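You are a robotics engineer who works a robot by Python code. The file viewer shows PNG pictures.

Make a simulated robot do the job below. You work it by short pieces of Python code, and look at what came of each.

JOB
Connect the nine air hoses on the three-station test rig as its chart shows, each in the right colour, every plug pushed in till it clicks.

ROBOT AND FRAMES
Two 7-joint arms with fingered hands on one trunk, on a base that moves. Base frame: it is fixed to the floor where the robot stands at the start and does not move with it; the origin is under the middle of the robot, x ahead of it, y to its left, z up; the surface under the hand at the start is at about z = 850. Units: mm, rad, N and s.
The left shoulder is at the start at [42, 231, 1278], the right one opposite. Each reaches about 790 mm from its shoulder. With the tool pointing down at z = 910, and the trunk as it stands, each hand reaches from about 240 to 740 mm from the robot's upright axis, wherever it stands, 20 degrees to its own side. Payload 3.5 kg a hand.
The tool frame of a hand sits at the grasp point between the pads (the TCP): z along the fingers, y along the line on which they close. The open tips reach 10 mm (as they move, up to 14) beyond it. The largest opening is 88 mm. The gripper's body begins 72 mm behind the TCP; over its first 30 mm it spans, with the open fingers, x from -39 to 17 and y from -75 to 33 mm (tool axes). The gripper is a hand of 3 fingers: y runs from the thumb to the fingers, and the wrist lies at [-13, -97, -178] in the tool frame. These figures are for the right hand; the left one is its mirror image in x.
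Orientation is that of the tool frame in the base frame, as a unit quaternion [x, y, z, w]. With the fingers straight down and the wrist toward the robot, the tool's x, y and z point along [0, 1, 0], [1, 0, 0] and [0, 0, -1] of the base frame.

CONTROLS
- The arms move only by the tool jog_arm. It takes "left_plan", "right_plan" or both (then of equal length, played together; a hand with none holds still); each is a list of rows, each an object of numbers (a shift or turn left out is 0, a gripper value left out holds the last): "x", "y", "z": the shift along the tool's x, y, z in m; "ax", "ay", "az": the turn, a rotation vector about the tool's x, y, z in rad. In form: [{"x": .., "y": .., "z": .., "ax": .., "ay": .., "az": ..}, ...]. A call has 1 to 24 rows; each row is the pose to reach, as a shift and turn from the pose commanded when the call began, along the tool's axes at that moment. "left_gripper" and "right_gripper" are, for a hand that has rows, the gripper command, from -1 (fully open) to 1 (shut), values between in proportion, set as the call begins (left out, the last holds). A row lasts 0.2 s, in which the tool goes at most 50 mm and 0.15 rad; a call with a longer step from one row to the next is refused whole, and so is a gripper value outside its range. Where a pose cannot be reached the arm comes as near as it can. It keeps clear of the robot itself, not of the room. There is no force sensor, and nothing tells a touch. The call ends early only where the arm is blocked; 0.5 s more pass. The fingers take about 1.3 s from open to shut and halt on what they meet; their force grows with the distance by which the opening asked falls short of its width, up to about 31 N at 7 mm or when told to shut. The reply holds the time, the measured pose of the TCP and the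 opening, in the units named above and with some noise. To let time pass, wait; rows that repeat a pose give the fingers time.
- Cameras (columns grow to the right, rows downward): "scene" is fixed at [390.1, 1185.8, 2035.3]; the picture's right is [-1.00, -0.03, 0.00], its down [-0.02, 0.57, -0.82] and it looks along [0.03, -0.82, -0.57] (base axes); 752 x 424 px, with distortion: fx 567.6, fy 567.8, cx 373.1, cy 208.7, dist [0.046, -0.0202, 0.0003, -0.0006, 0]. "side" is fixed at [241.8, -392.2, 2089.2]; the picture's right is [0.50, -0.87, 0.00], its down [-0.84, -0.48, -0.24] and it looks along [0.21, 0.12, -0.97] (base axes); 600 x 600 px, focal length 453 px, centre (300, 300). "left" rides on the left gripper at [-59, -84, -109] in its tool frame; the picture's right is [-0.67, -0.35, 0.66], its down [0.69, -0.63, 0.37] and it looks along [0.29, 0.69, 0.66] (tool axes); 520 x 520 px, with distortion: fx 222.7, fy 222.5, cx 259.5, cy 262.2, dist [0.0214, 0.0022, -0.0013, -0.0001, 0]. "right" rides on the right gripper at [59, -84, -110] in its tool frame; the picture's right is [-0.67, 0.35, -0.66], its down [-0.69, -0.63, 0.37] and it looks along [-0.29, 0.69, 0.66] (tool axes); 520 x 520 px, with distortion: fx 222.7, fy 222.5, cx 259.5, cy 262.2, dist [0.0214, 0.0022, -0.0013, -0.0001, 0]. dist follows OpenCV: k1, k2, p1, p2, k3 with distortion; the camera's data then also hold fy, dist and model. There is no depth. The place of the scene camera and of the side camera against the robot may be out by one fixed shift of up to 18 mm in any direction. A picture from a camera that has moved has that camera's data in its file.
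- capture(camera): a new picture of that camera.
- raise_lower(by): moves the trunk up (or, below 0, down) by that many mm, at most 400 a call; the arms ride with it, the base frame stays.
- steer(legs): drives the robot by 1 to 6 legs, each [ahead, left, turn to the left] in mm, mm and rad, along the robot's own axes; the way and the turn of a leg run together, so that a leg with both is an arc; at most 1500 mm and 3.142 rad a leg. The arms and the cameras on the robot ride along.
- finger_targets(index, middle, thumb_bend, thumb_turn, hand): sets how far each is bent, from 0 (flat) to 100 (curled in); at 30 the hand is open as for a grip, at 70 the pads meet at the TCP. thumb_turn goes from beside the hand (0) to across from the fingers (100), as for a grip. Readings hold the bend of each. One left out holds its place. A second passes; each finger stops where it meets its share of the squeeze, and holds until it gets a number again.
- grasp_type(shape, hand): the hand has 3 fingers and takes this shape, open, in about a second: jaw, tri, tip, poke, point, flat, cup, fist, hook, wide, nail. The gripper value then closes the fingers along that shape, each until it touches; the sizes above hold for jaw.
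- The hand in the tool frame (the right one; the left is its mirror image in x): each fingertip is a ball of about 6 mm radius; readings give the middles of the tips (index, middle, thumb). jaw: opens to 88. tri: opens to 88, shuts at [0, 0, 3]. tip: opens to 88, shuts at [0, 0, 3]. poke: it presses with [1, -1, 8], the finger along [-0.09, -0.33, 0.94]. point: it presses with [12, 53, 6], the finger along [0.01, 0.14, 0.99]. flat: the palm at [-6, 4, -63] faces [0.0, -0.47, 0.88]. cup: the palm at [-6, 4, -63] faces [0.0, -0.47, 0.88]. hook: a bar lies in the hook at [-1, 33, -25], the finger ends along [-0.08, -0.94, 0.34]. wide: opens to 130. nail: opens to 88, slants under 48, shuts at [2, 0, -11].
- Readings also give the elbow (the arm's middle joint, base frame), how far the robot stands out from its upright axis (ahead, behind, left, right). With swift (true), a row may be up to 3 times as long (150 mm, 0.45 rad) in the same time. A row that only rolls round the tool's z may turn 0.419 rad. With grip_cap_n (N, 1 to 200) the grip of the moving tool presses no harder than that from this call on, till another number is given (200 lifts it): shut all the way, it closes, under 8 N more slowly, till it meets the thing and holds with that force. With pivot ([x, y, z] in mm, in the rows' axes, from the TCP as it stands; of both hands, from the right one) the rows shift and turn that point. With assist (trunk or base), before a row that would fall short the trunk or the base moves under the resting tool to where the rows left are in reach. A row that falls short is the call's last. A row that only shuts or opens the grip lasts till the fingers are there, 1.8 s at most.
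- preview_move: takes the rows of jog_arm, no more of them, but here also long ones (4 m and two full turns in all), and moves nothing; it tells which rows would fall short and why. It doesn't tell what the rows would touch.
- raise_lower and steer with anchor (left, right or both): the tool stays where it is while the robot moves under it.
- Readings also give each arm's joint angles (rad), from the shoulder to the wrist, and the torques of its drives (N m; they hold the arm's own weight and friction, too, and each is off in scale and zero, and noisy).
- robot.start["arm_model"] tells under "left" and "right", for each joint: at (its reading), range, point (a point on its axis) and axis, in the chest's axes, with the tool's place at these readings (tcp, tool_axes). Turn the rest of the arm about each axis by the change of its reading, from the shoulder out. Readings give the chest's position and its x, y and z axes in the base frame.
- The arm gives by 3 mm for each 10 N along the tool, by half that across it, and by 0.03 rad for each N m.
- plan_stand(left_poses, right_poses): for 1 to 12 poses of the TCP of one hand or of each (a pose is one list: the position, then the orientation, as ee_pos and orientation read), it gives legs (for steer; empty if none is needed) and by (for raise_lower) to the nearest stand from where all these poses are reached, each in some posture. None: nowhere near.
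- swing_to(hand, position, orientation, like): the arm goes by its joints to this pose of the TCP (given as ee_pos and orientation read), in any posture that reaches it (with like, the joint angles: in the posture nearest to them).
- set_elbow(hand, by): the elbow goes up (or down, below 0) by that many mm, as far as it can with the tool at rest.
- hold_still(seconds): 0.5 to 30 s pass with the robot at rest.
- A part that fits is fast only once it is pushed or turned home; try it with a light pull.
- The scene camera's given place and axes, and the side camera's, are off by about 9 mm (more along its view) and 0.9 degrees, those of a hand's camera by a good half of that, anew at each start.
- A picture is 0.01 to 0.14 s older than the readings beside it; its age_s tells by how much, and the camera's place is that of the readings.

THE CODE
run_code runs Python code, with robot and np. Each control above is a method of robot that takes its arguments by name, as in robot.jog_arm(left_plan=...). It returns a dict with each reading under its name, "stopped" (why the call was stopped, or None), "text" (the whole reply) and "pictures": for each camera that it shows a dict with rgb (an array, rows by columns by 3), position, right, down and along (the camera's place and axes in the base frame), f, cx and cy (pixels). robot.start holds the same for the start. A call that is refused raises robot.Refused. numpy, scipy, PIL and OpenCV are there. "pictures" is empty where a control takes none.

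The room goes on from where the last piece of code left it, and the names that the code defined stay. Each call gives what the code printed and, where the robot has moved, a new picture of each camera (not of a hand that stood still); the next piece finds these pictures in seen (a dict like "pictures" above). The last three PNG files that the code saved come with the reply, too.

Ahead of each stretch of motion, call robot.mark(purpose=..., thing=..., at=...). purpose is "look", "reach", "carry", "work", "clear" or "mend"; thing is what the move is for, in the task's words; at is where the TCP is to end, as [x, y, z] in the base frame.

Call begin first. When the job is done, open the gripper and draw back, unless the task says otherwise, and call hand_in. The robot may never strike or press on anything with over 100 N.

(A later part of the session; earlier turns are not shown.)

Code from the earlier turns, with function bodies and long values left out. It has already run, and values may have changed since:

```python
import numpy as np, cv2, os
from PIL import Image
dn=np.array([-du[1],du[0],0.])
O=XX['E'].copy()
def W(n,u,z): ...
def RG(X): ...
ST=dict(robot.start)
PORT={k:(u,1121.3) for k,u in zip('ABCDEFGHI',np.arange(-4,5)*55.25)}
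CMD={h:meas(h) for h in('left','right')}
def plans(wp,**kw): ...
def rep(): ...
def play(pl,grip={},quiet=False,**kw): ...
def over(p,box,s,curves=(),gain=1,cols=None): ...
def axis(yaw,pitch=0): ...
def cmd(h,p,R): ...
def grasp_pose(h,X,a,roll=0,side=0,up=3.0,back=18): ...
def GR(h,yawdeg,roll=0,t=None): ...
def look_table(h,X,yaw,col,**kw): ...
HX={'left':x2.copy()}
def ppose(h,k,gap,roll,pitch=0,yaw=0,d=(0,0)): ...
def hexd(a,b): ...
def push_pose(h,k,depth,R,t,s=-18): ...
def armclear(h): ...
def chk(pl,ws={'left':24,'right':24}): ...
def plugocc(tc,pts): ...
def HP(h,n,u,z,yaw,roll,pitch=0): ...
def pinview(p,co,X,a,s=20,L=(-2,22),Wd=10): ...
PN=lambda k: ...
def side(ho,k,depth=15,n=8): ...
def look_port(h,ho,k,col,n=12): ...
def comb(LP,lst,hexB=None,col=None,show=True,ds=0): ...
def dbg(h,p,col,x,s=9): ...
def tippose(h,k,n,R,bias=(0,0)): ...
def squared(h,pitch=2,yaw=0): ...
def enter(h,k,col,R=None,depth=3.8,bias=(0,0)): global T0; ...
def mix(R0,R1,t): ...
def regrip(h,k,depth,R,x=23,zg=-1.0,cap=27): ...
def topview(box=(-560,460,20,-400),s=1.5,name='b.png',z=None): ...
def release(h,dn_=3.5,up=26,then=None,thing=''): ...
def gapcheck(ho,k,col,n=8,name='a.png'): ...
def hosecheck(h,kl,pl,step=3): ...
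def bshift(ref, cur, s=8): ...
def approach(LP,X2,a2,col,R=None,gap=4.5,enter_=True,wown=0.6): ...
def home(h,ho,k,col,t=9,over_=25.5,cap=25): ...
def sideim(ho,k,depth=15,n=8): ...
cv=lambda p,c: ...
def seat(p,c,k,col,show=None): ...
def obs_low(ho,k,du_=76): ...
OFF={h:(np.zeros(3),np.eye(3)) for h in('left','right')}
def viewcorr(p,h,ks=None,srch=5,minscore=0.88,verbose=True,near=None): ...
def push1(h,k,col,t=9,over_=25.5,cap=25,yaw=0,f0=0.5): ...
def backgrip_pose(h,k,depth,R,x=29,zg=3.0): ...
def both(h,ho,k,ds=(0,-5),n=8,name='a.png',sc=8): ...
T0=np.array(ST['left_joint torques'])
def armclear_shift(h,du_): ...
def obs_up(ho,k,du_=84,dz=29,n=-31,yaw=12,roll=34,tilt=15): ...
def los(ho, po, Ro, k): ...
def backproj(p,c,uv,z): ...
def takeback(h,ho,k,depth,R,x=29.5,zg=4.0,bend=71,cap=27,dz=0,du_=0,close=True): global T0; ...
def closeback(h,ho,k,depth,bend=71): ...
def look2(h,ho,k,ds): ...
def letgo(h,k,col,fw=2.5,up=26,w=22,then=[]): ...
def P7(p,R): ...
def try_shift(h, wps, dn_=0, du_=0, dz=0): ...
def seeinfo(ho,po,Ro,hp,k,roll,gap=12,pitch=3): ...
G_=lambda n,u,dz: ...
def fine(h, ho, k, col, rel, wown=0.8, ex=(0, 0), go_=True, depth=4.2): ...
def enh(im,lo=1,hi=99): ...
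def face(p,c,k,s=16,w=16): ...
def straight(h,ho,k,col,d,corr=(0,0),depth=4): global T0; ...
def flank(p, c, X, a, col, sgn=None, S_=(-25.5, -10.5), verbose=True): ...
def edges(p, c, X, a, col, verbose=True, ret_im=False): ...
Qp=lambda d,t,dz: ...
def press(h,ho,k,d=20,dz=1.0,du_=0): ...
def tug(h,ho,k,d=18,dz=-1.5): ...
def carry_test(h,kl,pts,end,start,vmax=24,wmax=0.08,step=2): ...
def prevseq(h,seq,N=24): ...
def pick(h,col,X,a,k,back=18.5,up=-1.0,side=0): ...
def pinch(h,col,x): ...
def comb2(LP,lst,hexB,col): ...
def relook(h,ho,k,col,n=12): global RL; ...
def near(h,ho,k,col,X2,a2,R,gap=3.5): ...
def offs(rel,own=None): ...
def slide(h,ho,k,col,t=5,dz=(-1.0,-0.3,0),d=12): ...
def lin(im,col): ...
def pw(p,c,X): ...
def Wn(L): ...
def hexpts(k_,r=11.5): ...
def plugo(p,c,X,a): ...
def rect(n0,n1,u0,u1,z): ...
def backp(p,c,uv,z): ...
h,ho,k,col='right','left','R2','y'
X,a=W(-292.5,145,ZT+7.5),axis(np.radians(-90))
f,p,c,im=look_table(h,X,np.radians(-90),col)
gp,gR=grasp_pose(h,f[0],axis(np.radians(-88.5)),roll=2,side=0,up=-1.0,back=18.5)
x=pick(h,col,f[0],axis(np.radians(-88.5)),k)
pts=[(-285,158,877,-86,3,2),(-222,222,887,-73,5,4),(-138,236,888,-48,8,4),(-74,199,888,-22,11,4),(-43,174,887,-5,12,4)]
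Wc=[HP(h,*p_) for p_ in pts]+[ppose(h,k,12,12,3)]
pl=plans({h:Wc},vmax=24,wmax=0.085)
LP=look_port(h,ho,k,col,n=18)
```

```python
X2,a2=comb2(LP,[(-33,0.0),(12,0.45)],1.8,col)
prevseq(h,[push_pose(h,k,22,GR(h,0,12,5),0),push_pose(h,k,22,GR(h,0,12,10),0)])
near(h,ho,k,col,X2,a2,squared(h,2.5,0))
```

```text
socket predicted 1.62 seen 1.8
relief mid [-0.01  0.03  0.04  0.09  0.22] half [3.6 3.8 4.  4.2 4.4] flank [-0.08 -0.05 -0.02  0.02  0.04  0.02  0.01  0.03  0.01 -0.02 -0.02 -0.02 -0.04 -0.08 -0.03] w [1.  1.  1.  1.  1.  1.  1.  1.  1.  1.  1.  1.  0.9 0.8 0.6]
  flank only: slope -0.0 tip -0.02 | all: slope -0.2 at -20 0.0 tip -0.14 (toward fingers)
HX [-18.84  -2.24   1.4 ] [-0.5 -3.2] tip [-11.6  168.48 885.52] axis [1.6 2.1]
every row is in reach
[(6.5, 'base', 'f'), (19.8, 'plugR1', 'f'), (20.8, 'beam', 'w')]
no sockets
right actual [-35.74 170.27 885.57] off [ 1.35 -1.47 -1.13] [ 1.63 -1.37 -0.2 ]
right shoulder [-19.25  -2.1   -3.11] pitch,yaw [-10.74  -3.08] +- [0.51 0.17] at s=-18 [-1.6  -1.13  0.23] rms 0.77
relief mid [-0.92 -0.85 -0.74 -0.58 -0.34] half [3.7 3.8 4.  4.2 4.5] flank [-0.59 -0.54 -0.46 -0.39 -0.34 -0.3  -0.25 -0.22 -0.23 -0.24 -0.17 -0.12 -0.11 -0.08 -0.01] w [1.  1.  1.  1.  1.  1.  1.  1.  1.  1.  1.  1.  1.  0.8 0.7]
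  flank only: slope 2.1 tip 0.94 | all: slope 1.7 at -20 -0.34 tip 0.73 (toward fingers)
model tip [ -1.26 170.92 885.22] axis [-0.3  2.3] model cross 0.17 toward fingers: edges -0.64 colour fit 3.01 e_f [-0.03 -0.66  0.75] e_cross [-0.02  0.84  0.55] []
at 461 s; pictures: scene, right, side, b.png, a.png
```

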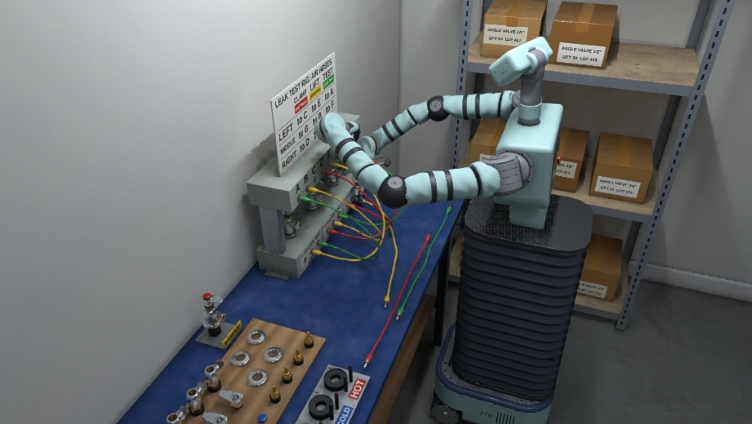

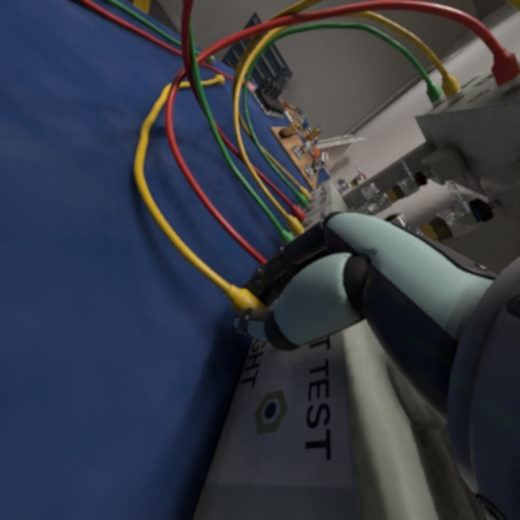

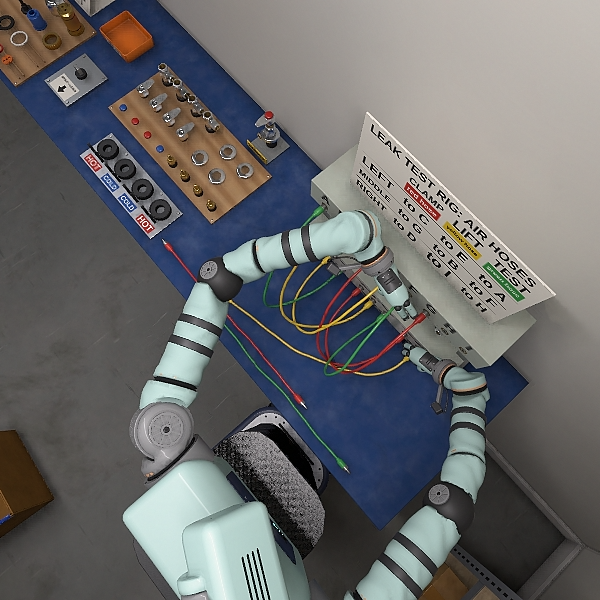

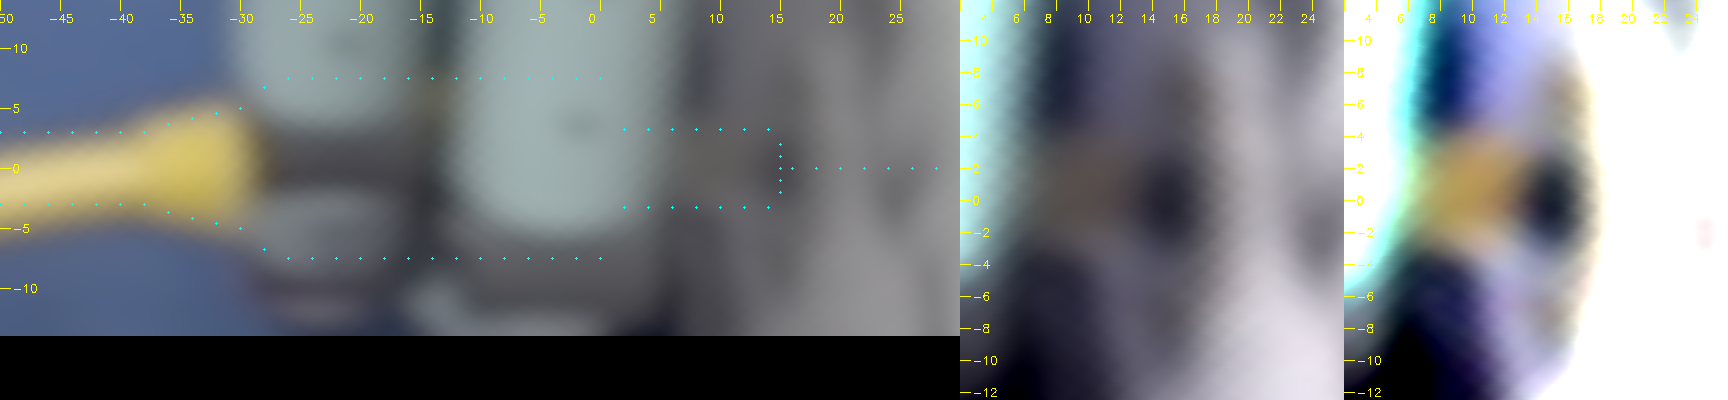

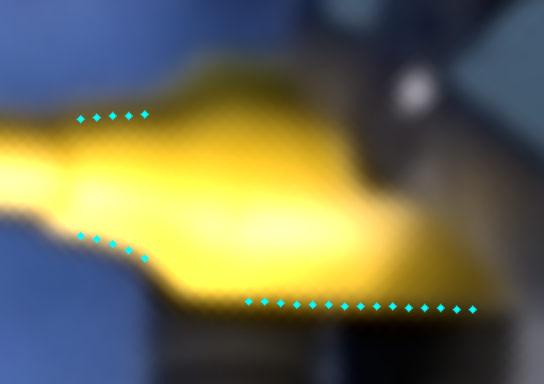

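```python
o=offs(0.3,0.0); print(o)
r=straight(h,ho,k,col,6.4,-o*0.85)
```

```text
[0.23 0.2 ]
right shoulder [-17.64  -2.14  -2.97] pitch,yaw [-11.53  -3.12] +- [0.49 0.17] at s=-18 [-0.03 -1.16  0.62] rms 0.86
hand pushes (n,u,z) [-0.32  0.02  0.63] res [-0.15 -0.5  -0.2  -0.48 -0.01  0.05  0.02]
TCP [-31.7 169.3 886.4] lag [-2.4 -0.8  1. ] depth 1.7 tip [171.4 893. ] w 9.5 [[5.7, 8.6, 2.7], [-9.9, 9.7, 2.8], [-0.6, -12.3, 1.6]]
no sockets
at 463 s; pictures: scene, right, side, t.png, a.png
```

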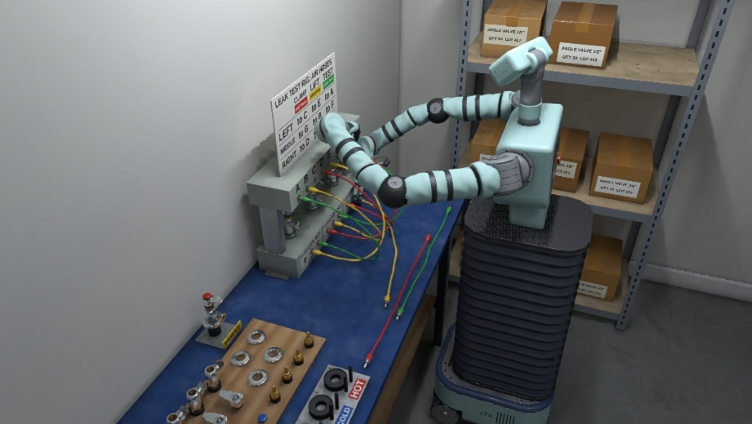

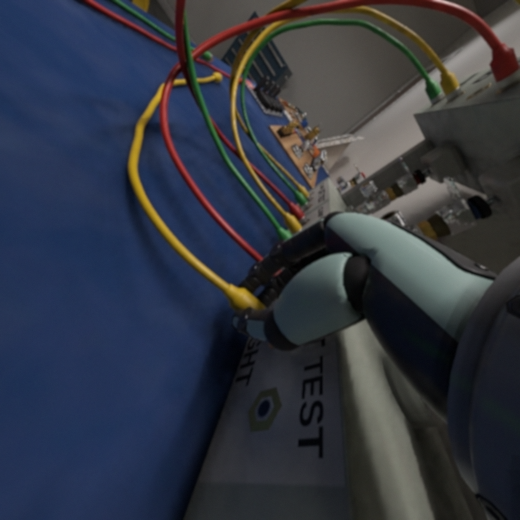

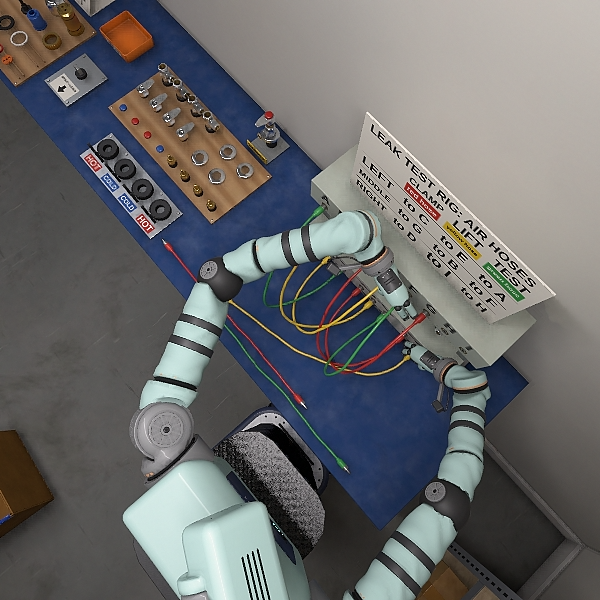

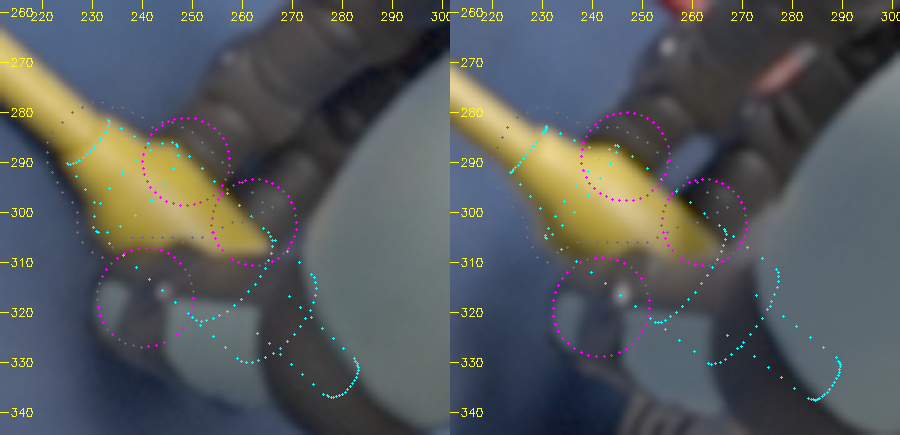

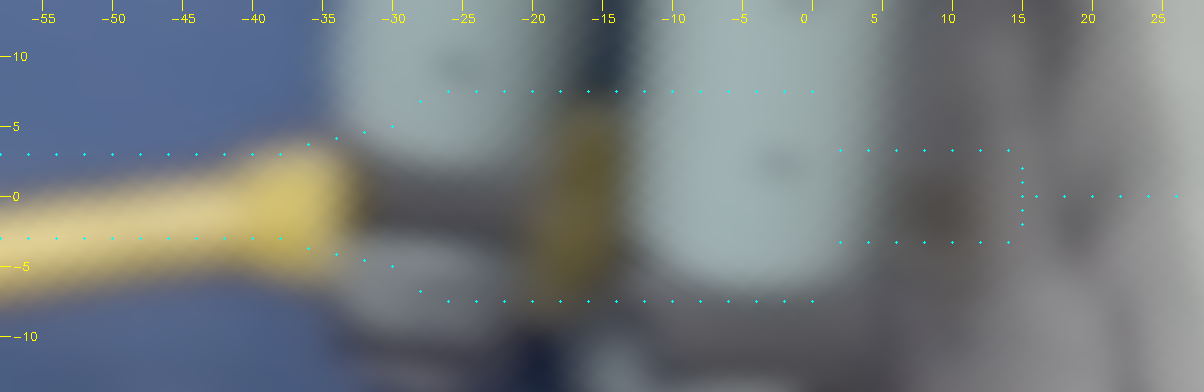

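```python
relook(h,ho,k,col,n=20); print(HX[h]); rep(); print(T0,ST[h+'_joint torques'])
S=RL['S']; co=RL['co']
cc=pw(S[ho],co,W(-10,*PORT[k]))[0].round().astype(int)
im=over(S[ho],(cc[0]-40,cc[1]-40,cc[0]+40,cc[1]+40),9,[pw(S[ho],co,hexpts(k_,10.5)) for k_ in('R1','R2','R3')]+[plugo(S[ho],co,W(-0.7,*PORT['R1']),dn)],1.6)
Image.fromarray(im).save('t.png')
```

```text
no sockets
right actual [-31.71 169.25 886.36] off [-1.02 -2.29 -0.17] [ 1.53 -1.62 -0.75]
right shoulder [-17.65  -2.19  -3.07] pitch,yaw [-11.64  -3.18] +- [0.5  0.17] at s=-18 [-0.04 -1.19  0.55] rms 0.85
relief mid [-1.35 -1.27 -1.15 -0.95 -0.55] half [3.7 3.9 4.1 4.3 4.7] flank [-0.81 -0.72 -0.68 -0.69 -0.69 -0.64 -0.52 -0.38 -0.29 -0.3  -0.34 -0.33 -0.24 -0.15 -0.09] w [1.  1.  1.  1.  1.  1.  1.  1.  1.  1.  1.  1.  1.  0.9 0.8]
  flank only: slope 2.9 tip 1.18 | all: slope 2.5 at -20 -0.55 tip 0.95 (toward fingers)
model tip [  1.84 169.93 885.96] axis [-0.3  2.3] model cross -0.25 toward fingers: edges 0.8 colour fit 4.18 e_f [-0.03 -0.66  0.75] e_cross [-0.02  0.84  0.55] []
[-18.42  -2.22   1.4   -0.01  -0.06]
left nuz [ -52.1   70.  1171.1] err [-2.6 -2.3  0.1] rot(mrad) [-2. -0.  2.] w 23.2 q [1.326, 0.878, -0.73, 1.267, 2.623, -1.504, -0.773] elbow [-301. -211. 1208.]
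right nuz [-32.1 168.5 885.9] err [-1.4 -3.  -0.6] rot(mrad) [-0. -3.  0.] w 9.5 q [1.587, 0.283, -2.248, 0.641, 0.045, 1.063, 0.979] elbow [-258.  389. 1183.]
clock 463.1 chest [-613.2  179.1 1210.2]
[19.94  4.47  3.39 -3.29  0.61  0.01 -0.06] [20.04, 3.97, 3.32, -3.77, 0.66, 0.15, -0.03]
at 463 s; pictures: b.png, a.png, t.png
```

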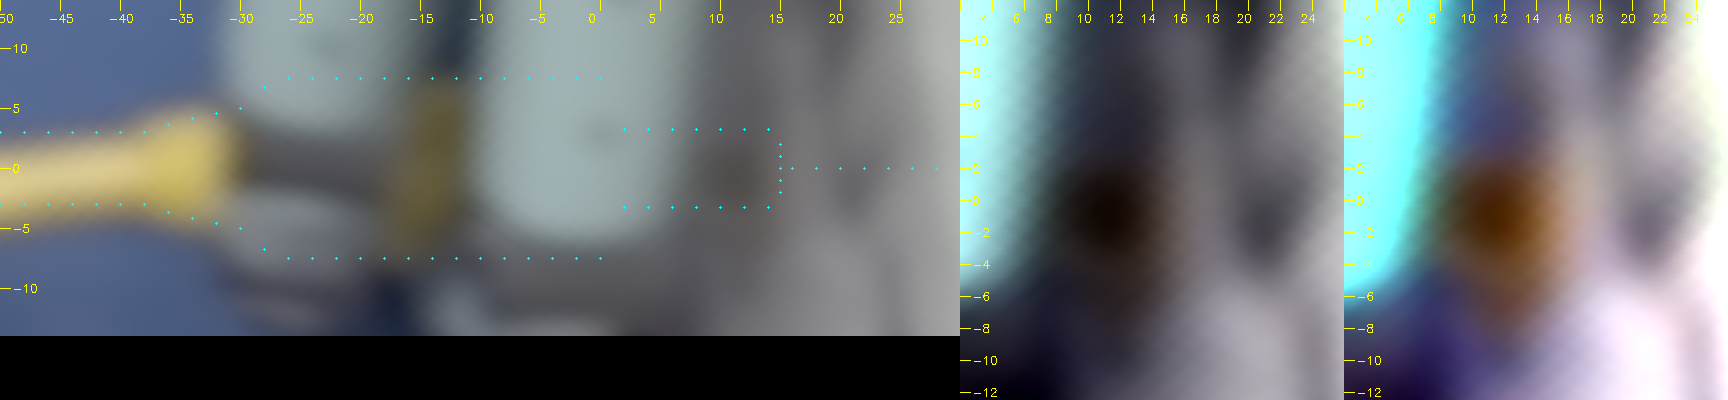

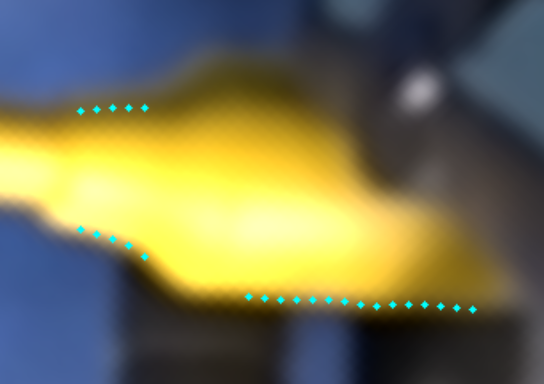

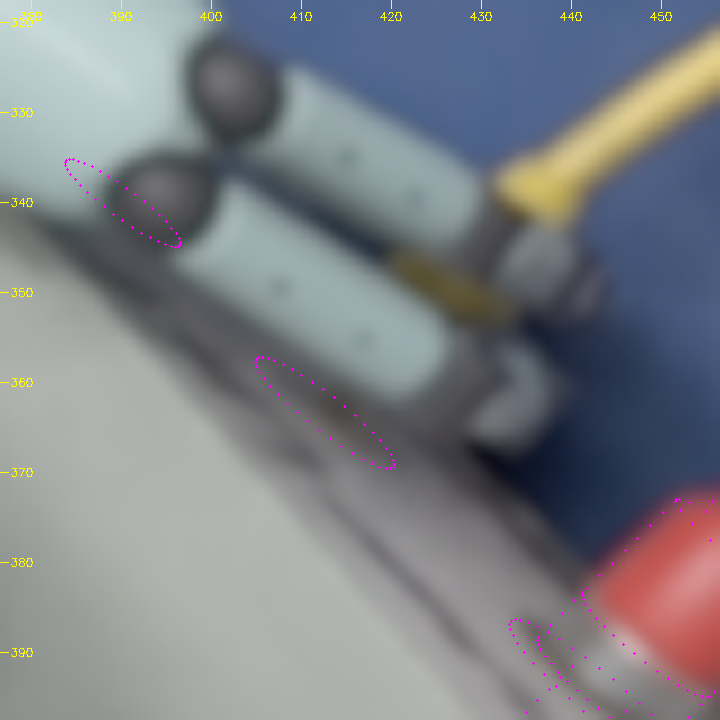

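```python
T00=T0.copy()
r=straight(h,ho,k,col,3.2,(0.5,-0.8)); print(np.array(ST[h+'_joint torques'])-T00)
```

```text
right shoulder [-16.66  -2.13  -3.12] pitch,yaw [-10.84  -3.16] +- [0.46 0.17] at s=-18 [ 0.99 -1.14  0.26] rms 0.87
hand pushes (n,u,z) [ 1.06  0.4  -0.85] res [-0.06 -0.09 -0.22 -0.09  0.04  0.01  0.02]
TCP [-29.6 169.7 885.6] lag [-1.1 -0.   0. ] depth 2.7 tip [171.9 892.2] w 9.1 [[7.4, 10.5, 3.4], [-10.0, 9.7, 2.9], [0.8, -12.0, 2.0]]
no sockets
[-0.21 -0.15 -0.59 -0.85 -0.03 -0.11  0.01]
at 464 s; pictures: scene, side, t.png, a.png
```

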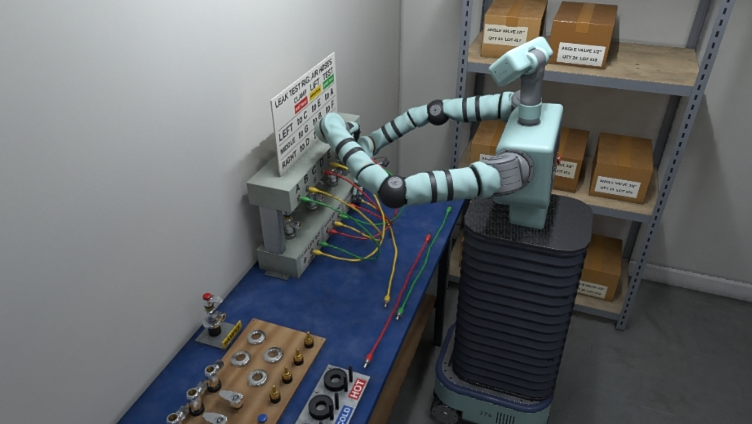

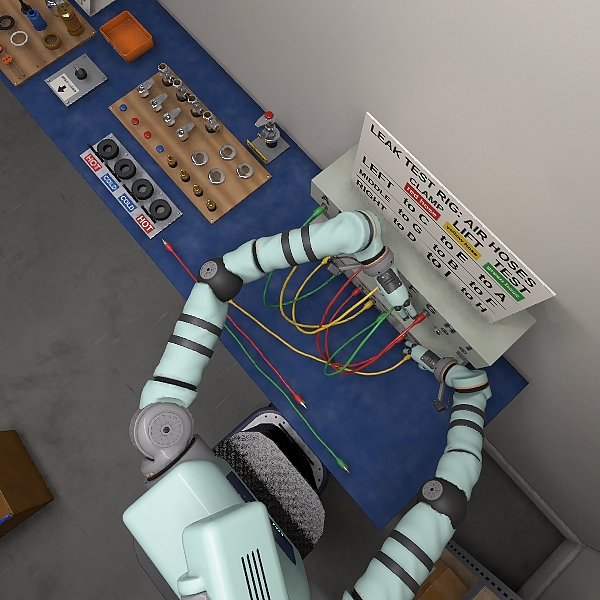

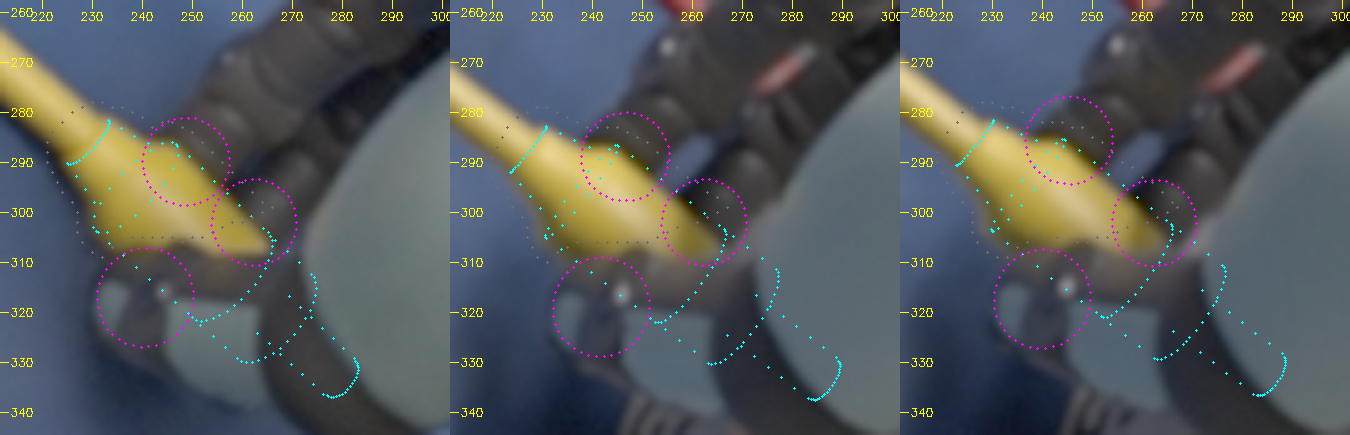

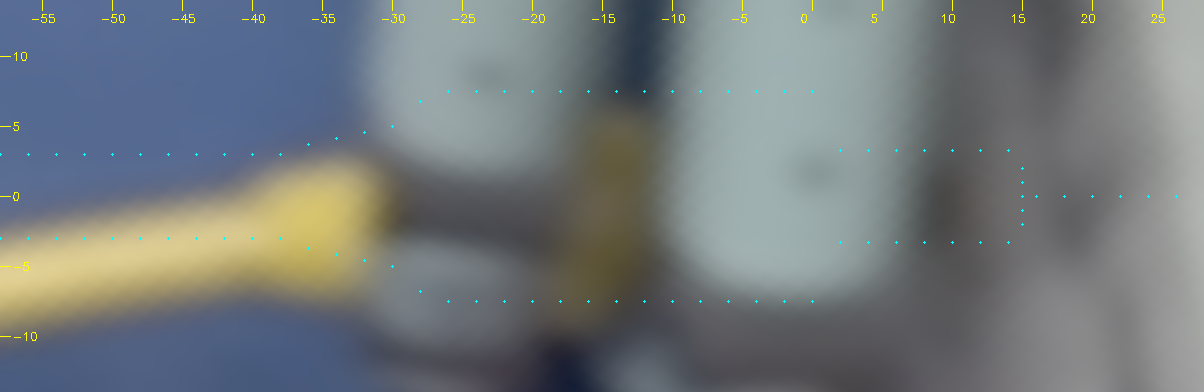

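```python
relook(h,ho,k,col,n=20); print(HX[h])
S=RL['S']; p=S[h]; c=RL['c']
cc=pw(p,c,W(-12,*PORT[k]))[0].round().astype(int)
im=over(p,(cc[0]-50,cc[1]-45,cc[0]+40,cc[1]+45),9,[pw(p,c,hexpts(k,10.5)),plugo(p,c,W(-13,*PORT[k]),dn)],2.0,[(255,0,255),(0,255,255)])
Image.fromarray(im).save('t.png')
```

```text
no sockets
right actual [-29.6  169.73 885.59] off [-2.11 -2.31 -0.15] [ 0.51 -2.24  0.95]
right shoulder [-16.84  -2.14  -3.3 ] pitch,yaw [-11.02  -3.18] +- [0.48 0.17] at s=-18 [ 0.8  -1.14  0.14] rms 0.86
relief mid [-0.94 -0.83 -0.72 -0.58 -0.26] half [3.7 3.9 4.1 4.2 4.6] flank [-0.6  -0.51 -0.45 -0.45 -0.45 -0.41 -0.33 -0.21 -0.06  0.03  0.02 -0.06 -0.08  0.04  0.14] w [1.  1.  1.  1.  1.  1.  1.  1.  1.  1.  1.  1.  1.  1.  0.9]
  flank only: slope 2.9 tip 1.45 | all: slope 2.1 at -20 -0.3 tip 0.97 (toward fingers)
model tip [  3.08 170.36 885.13] axis [-0.4  2.3] model cross -0.35 toward fingers: edges 0.01 colour fit 3.32 e_f [-0.03 -0.66  0.75] e_cross [-0.02  0.84  0.55] []
[-17.55  -2.17   1.41  -0.01  -0.06]
at 464 s; pictures: b.png, a.png, t.png
```

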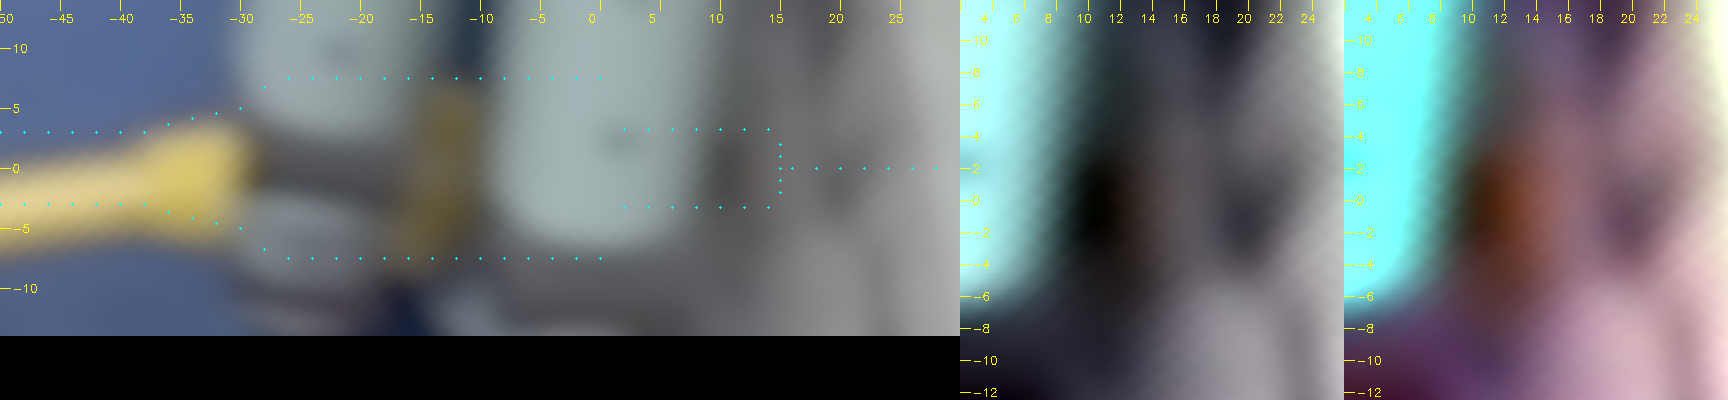

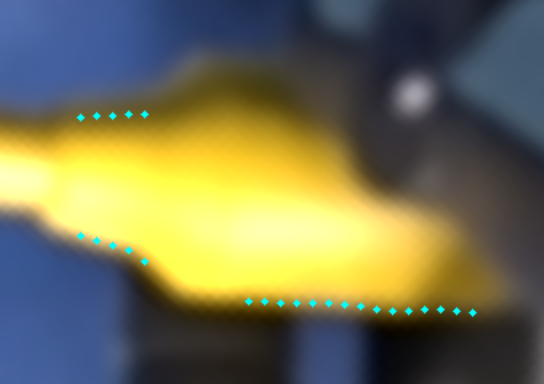

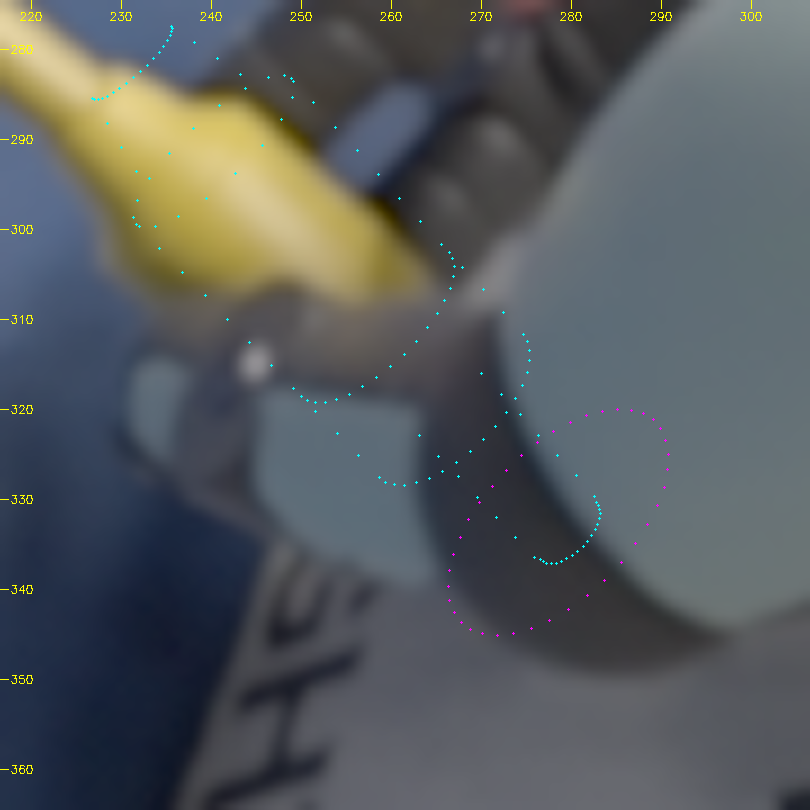

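```python
T0=T00
# correct the held-plug model by the measured flank, then level and slide
print(HX[h]); 
R=OFF[h][1]@CMD[h][1]; print([RG(O+cmd(h,*push_pose(h,k,d,R,t))[0]-CMD[h][0]).round(1) for d,t in((5,0),(6,2),(8.5,4),(12,5))])
d_=slide(h,ho,k,col,t=5,dz=(0.3,0.3,0.2)); print(d_); q,co=side(ho,k,9)
```

```text
[-17.55  -2.17   1.41  -0.01  -0.06]
[array([ 1.9, -0.6,  2.5]), array([ 2.8, -0.6,  2.5]), array([ 5.3, -0.6,  2.5]), array([ 8.8, -0.6,  2.5])]
[(7.0, 'base', 'f'), (20.6, 'plugR1', 'f'), (23.3, 'beam', 'w')] [ 2.8 -0.6  2.8]
right shoulder [-14.92  -2.45   0.58] pitch,yaw [ 0.88 -4.08] +- [0.43 0.17] at s=-18 [ 3.03 -1.17  0.3 ] rms 1.02
hand pushes (n,u,z) [ 5.81 -0.15  1.58] res [-0.33 -0.11  0.05 -0.28  0.    0.04 -0.02]
TCP [-21.2 168.2 888.1] lag [-0.3 -1.  -0.2] depth 9.0 tip [170.1 890.3] w 9.1 [[7.4, 10.5, 3.4], [-9.8, 8.9, 3.3], [2.2, -11.6, 1.7]]
8.975798510099715
no sockets
at 465 s; pictures: scene, right, side, t.png, a.png
```

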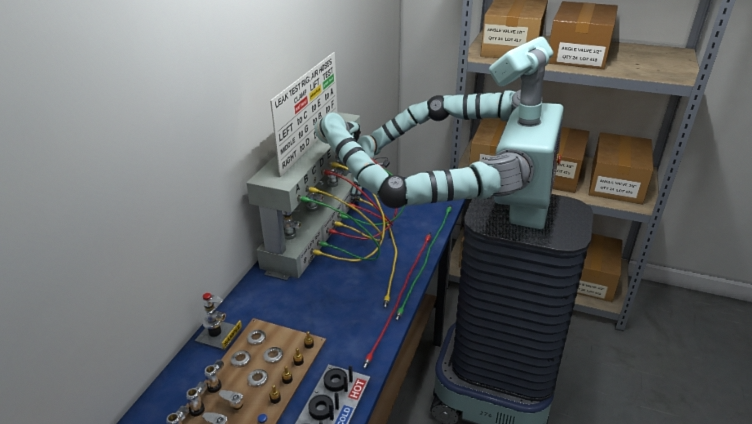

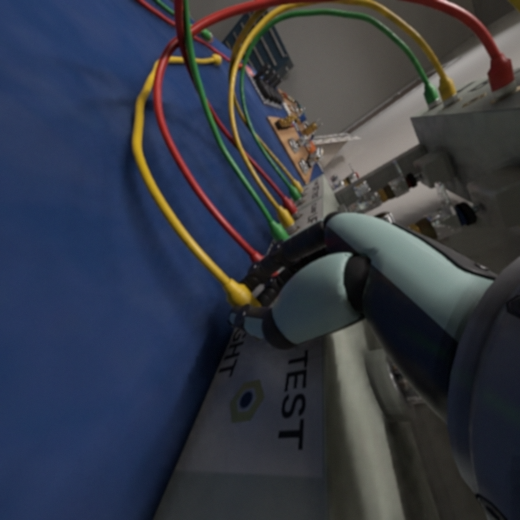

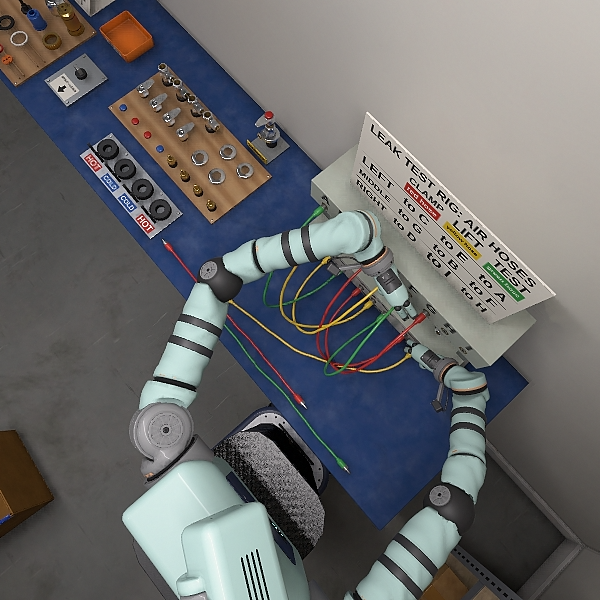

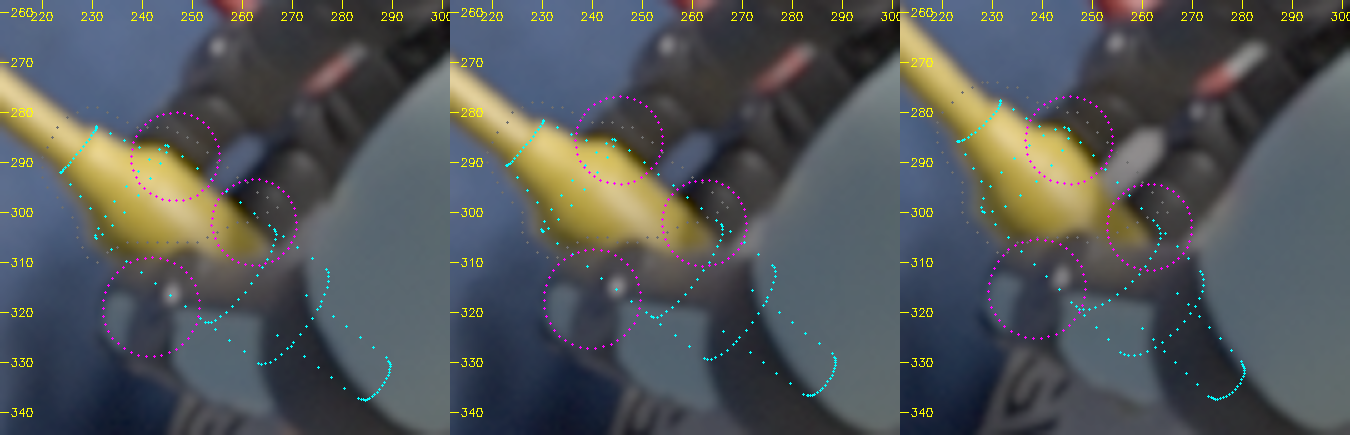

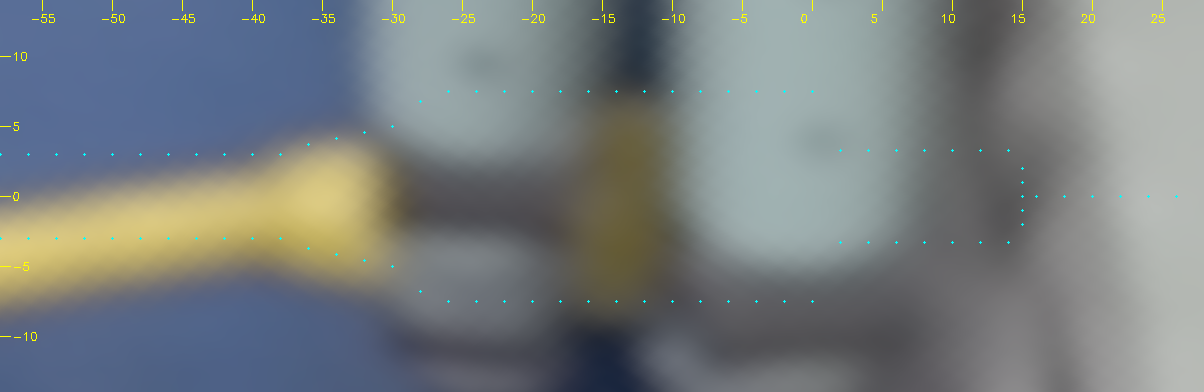

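```python
takeback(h,ho,k,8.6,GR(h,0,12,10),dz=-0.8,x=30); rep()
```

```text
shift [-16.1   1.2  -1. ] turn 5.2 [(10.1, 'base', 'f'), (16.6, 'plugR1', 'f'), (33.8, 'beam', 'w')]
no sockets
open at [-36.  170.3 885.9] wanted [-36.9 170.4 887.3]
hand pushes (n,u,z) [ 3.51 -2.59 -0.12] res [-0.45  0.42  0.15  0.14  0.08 -0.02 -0.02]
[[6.5, 7.6, 3.6], [-10.2, 15.3, 4.6], [1.4, -7.3, 1.6]] [67.0, 61.0, 69.0, 100.0] 467.7
no sockets
TCP [-36.3 170.6 885.9] lag [ 0.6  0.3 -1.4] pinch [-39.8 169.8 882.8] port [170.  886.3]
left nuz [ -52.4   70.4 1171.2] err [-2.9 -1.9  0.2] rot(mrad) [0. 0. 0.] w 23.2 q [1.326, 0.878, -0.73, 1.265, 2.623, -1.504, -0.775] elbow [-301. -213. 1202.]
right nuz [-36.7 171.2 887. ] err [-1.9 -1.5 -0.5] rot(mrad) [-2. -1. -3.] w 0.8 q [1.614, 0.452, -2.103, 1.016, 0.105, 0.613, 1.011] elbow [-253.  434. 1210.]
clock 467.7 chest [-613.3  178.6 1212.5]
at 468 s; pictures: scene, right, side, b.png, a.png
```

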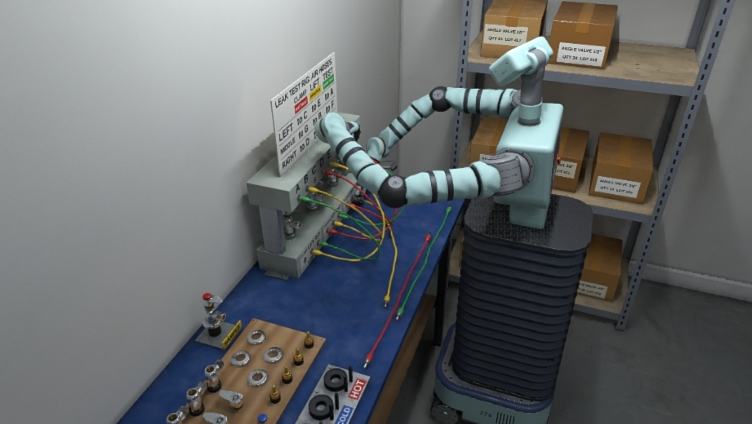

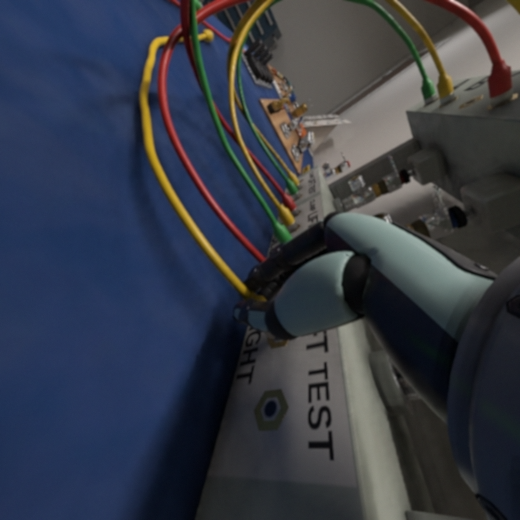

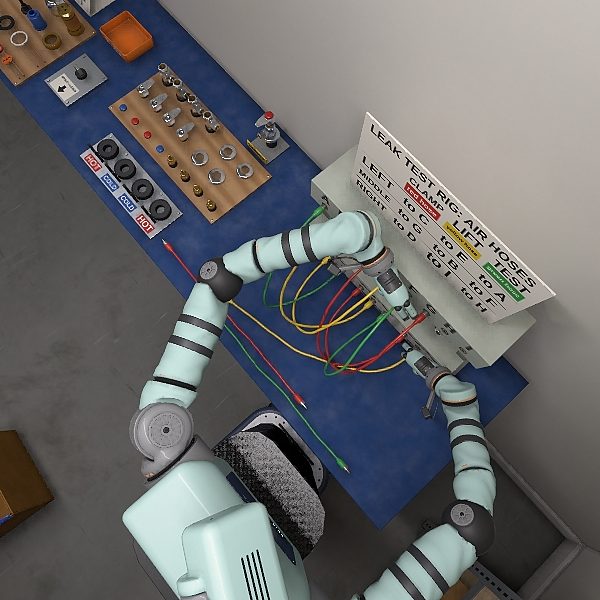

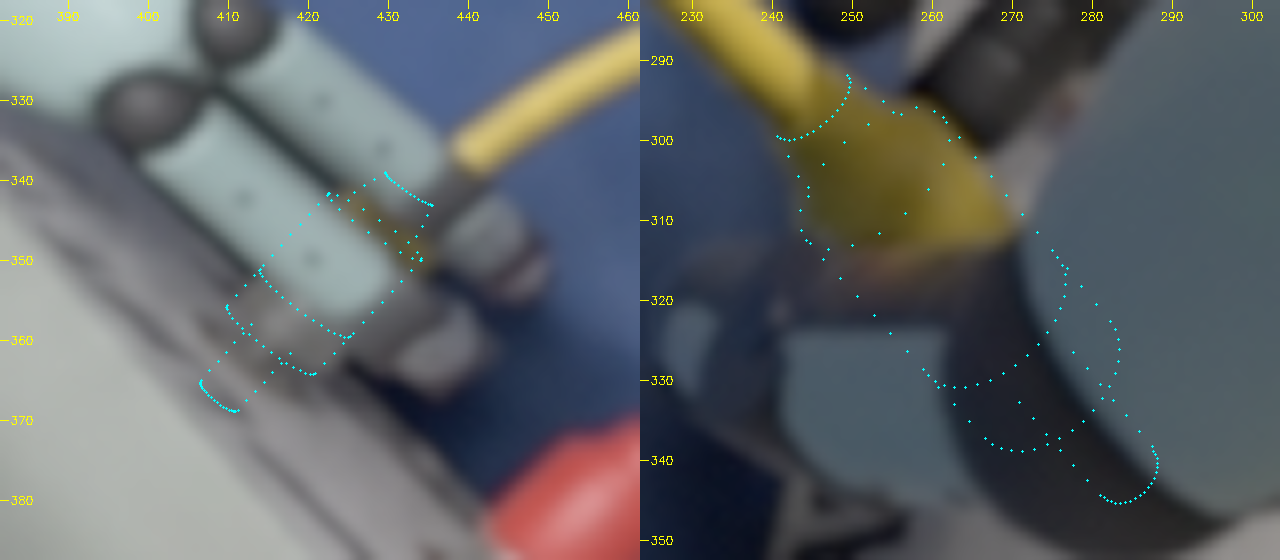

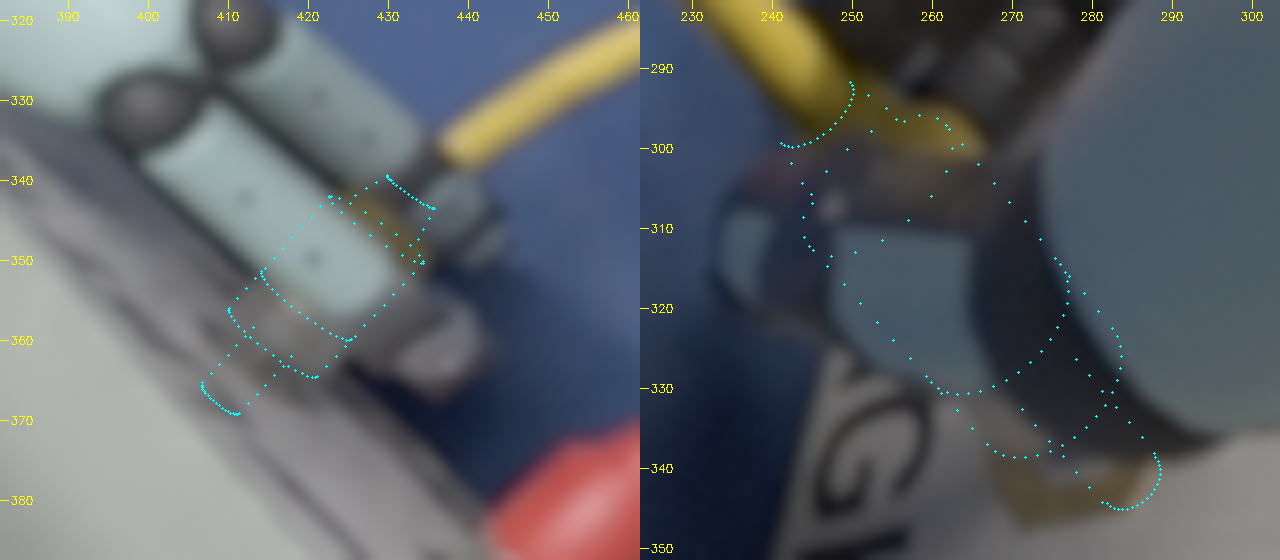

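```python
S,C=press(h,ho,k,d=19.5,dz=1.2,du_=0.5)
```

```text
hand pushes (n,u,z) [17.85 -3.89  5.  ] res [ 0.49  0.1  -0.47  0.39  0.12 -0.06  0.03]
[[6.9, 10.0, 4.4], [-10.2, 15.3, 4.6], [-4.6, -7.7, 2.1]] [64.0, 61.0, 69.0, 100.0] 469.3
no sockets
TCP [-23.  172.1 886.2] lag [-5.5  1.2 -2.4] pinch [-23.5 170.2 883.1] port [170.  886.3]
at 469 s; pictures: scene, right, side, a.png
```

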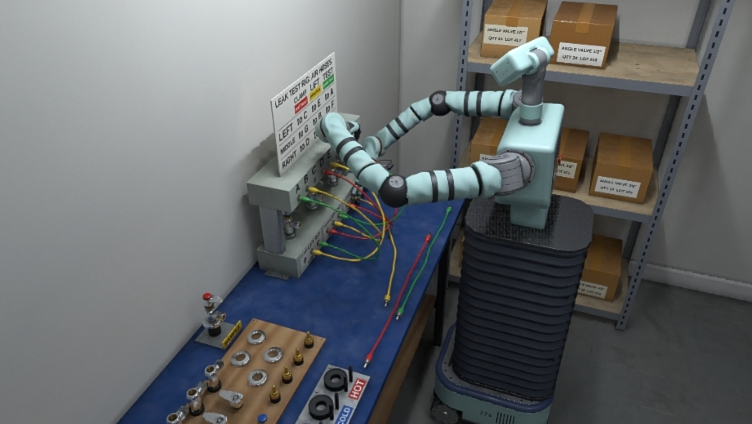

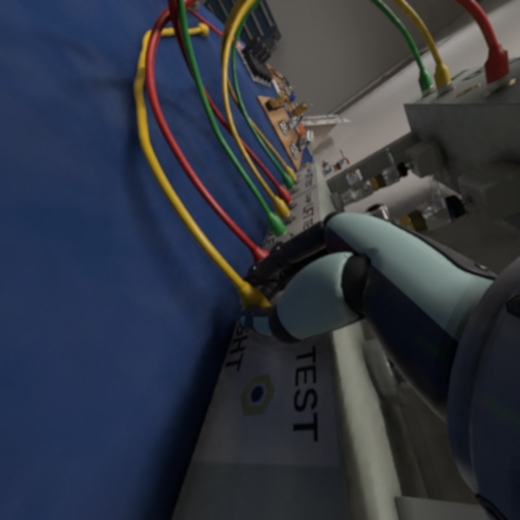

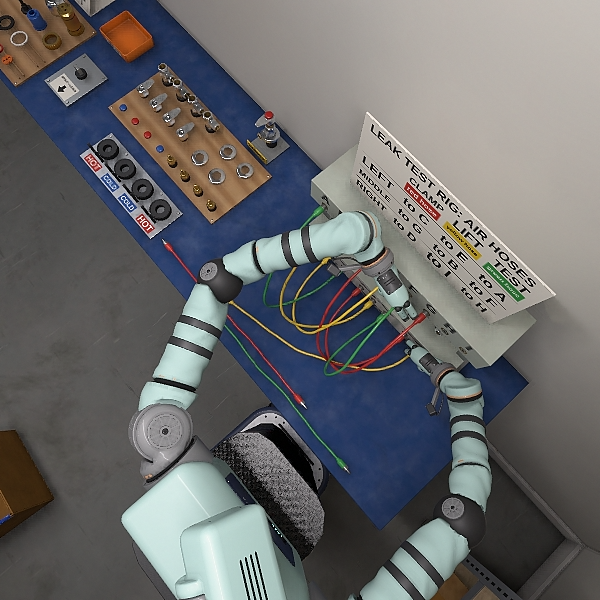

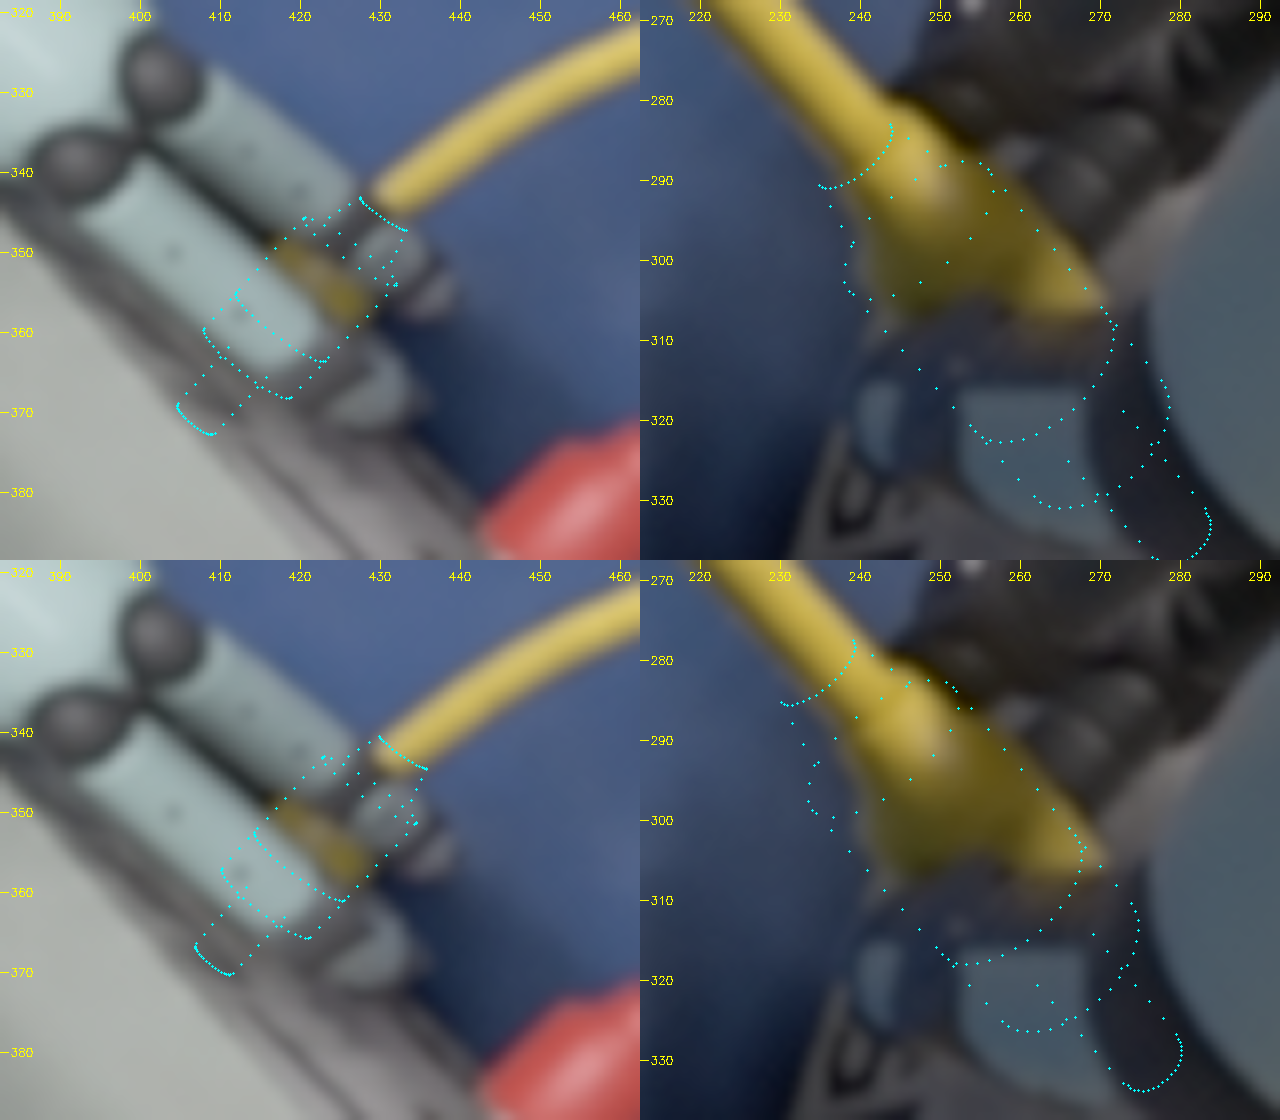

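```python
S,C=tug(h,ho,k,d=15,dz=-0.8)
```

```text
hand pushes (n,u,z) [-8.29 -0.69  4.17] res [-0.33  0.23 -0.01  0.01  0.1  -0.01  0.02]
[[8.6, 6.5, 3.1], [-9.6, 13.8, 2.8], [-4.6, -7.7, 2.1]] [70.0, 64.0, 68.0, 100.0] 470.4
no sockets
TCP [-27.2 171.8 885. ] lag [ 5.2  0.9 -2.7] pinch [-28.7 171.8 882. ] port [170.  886.3]
at 470 s; pictures: scene, right, left, side, a.png
```

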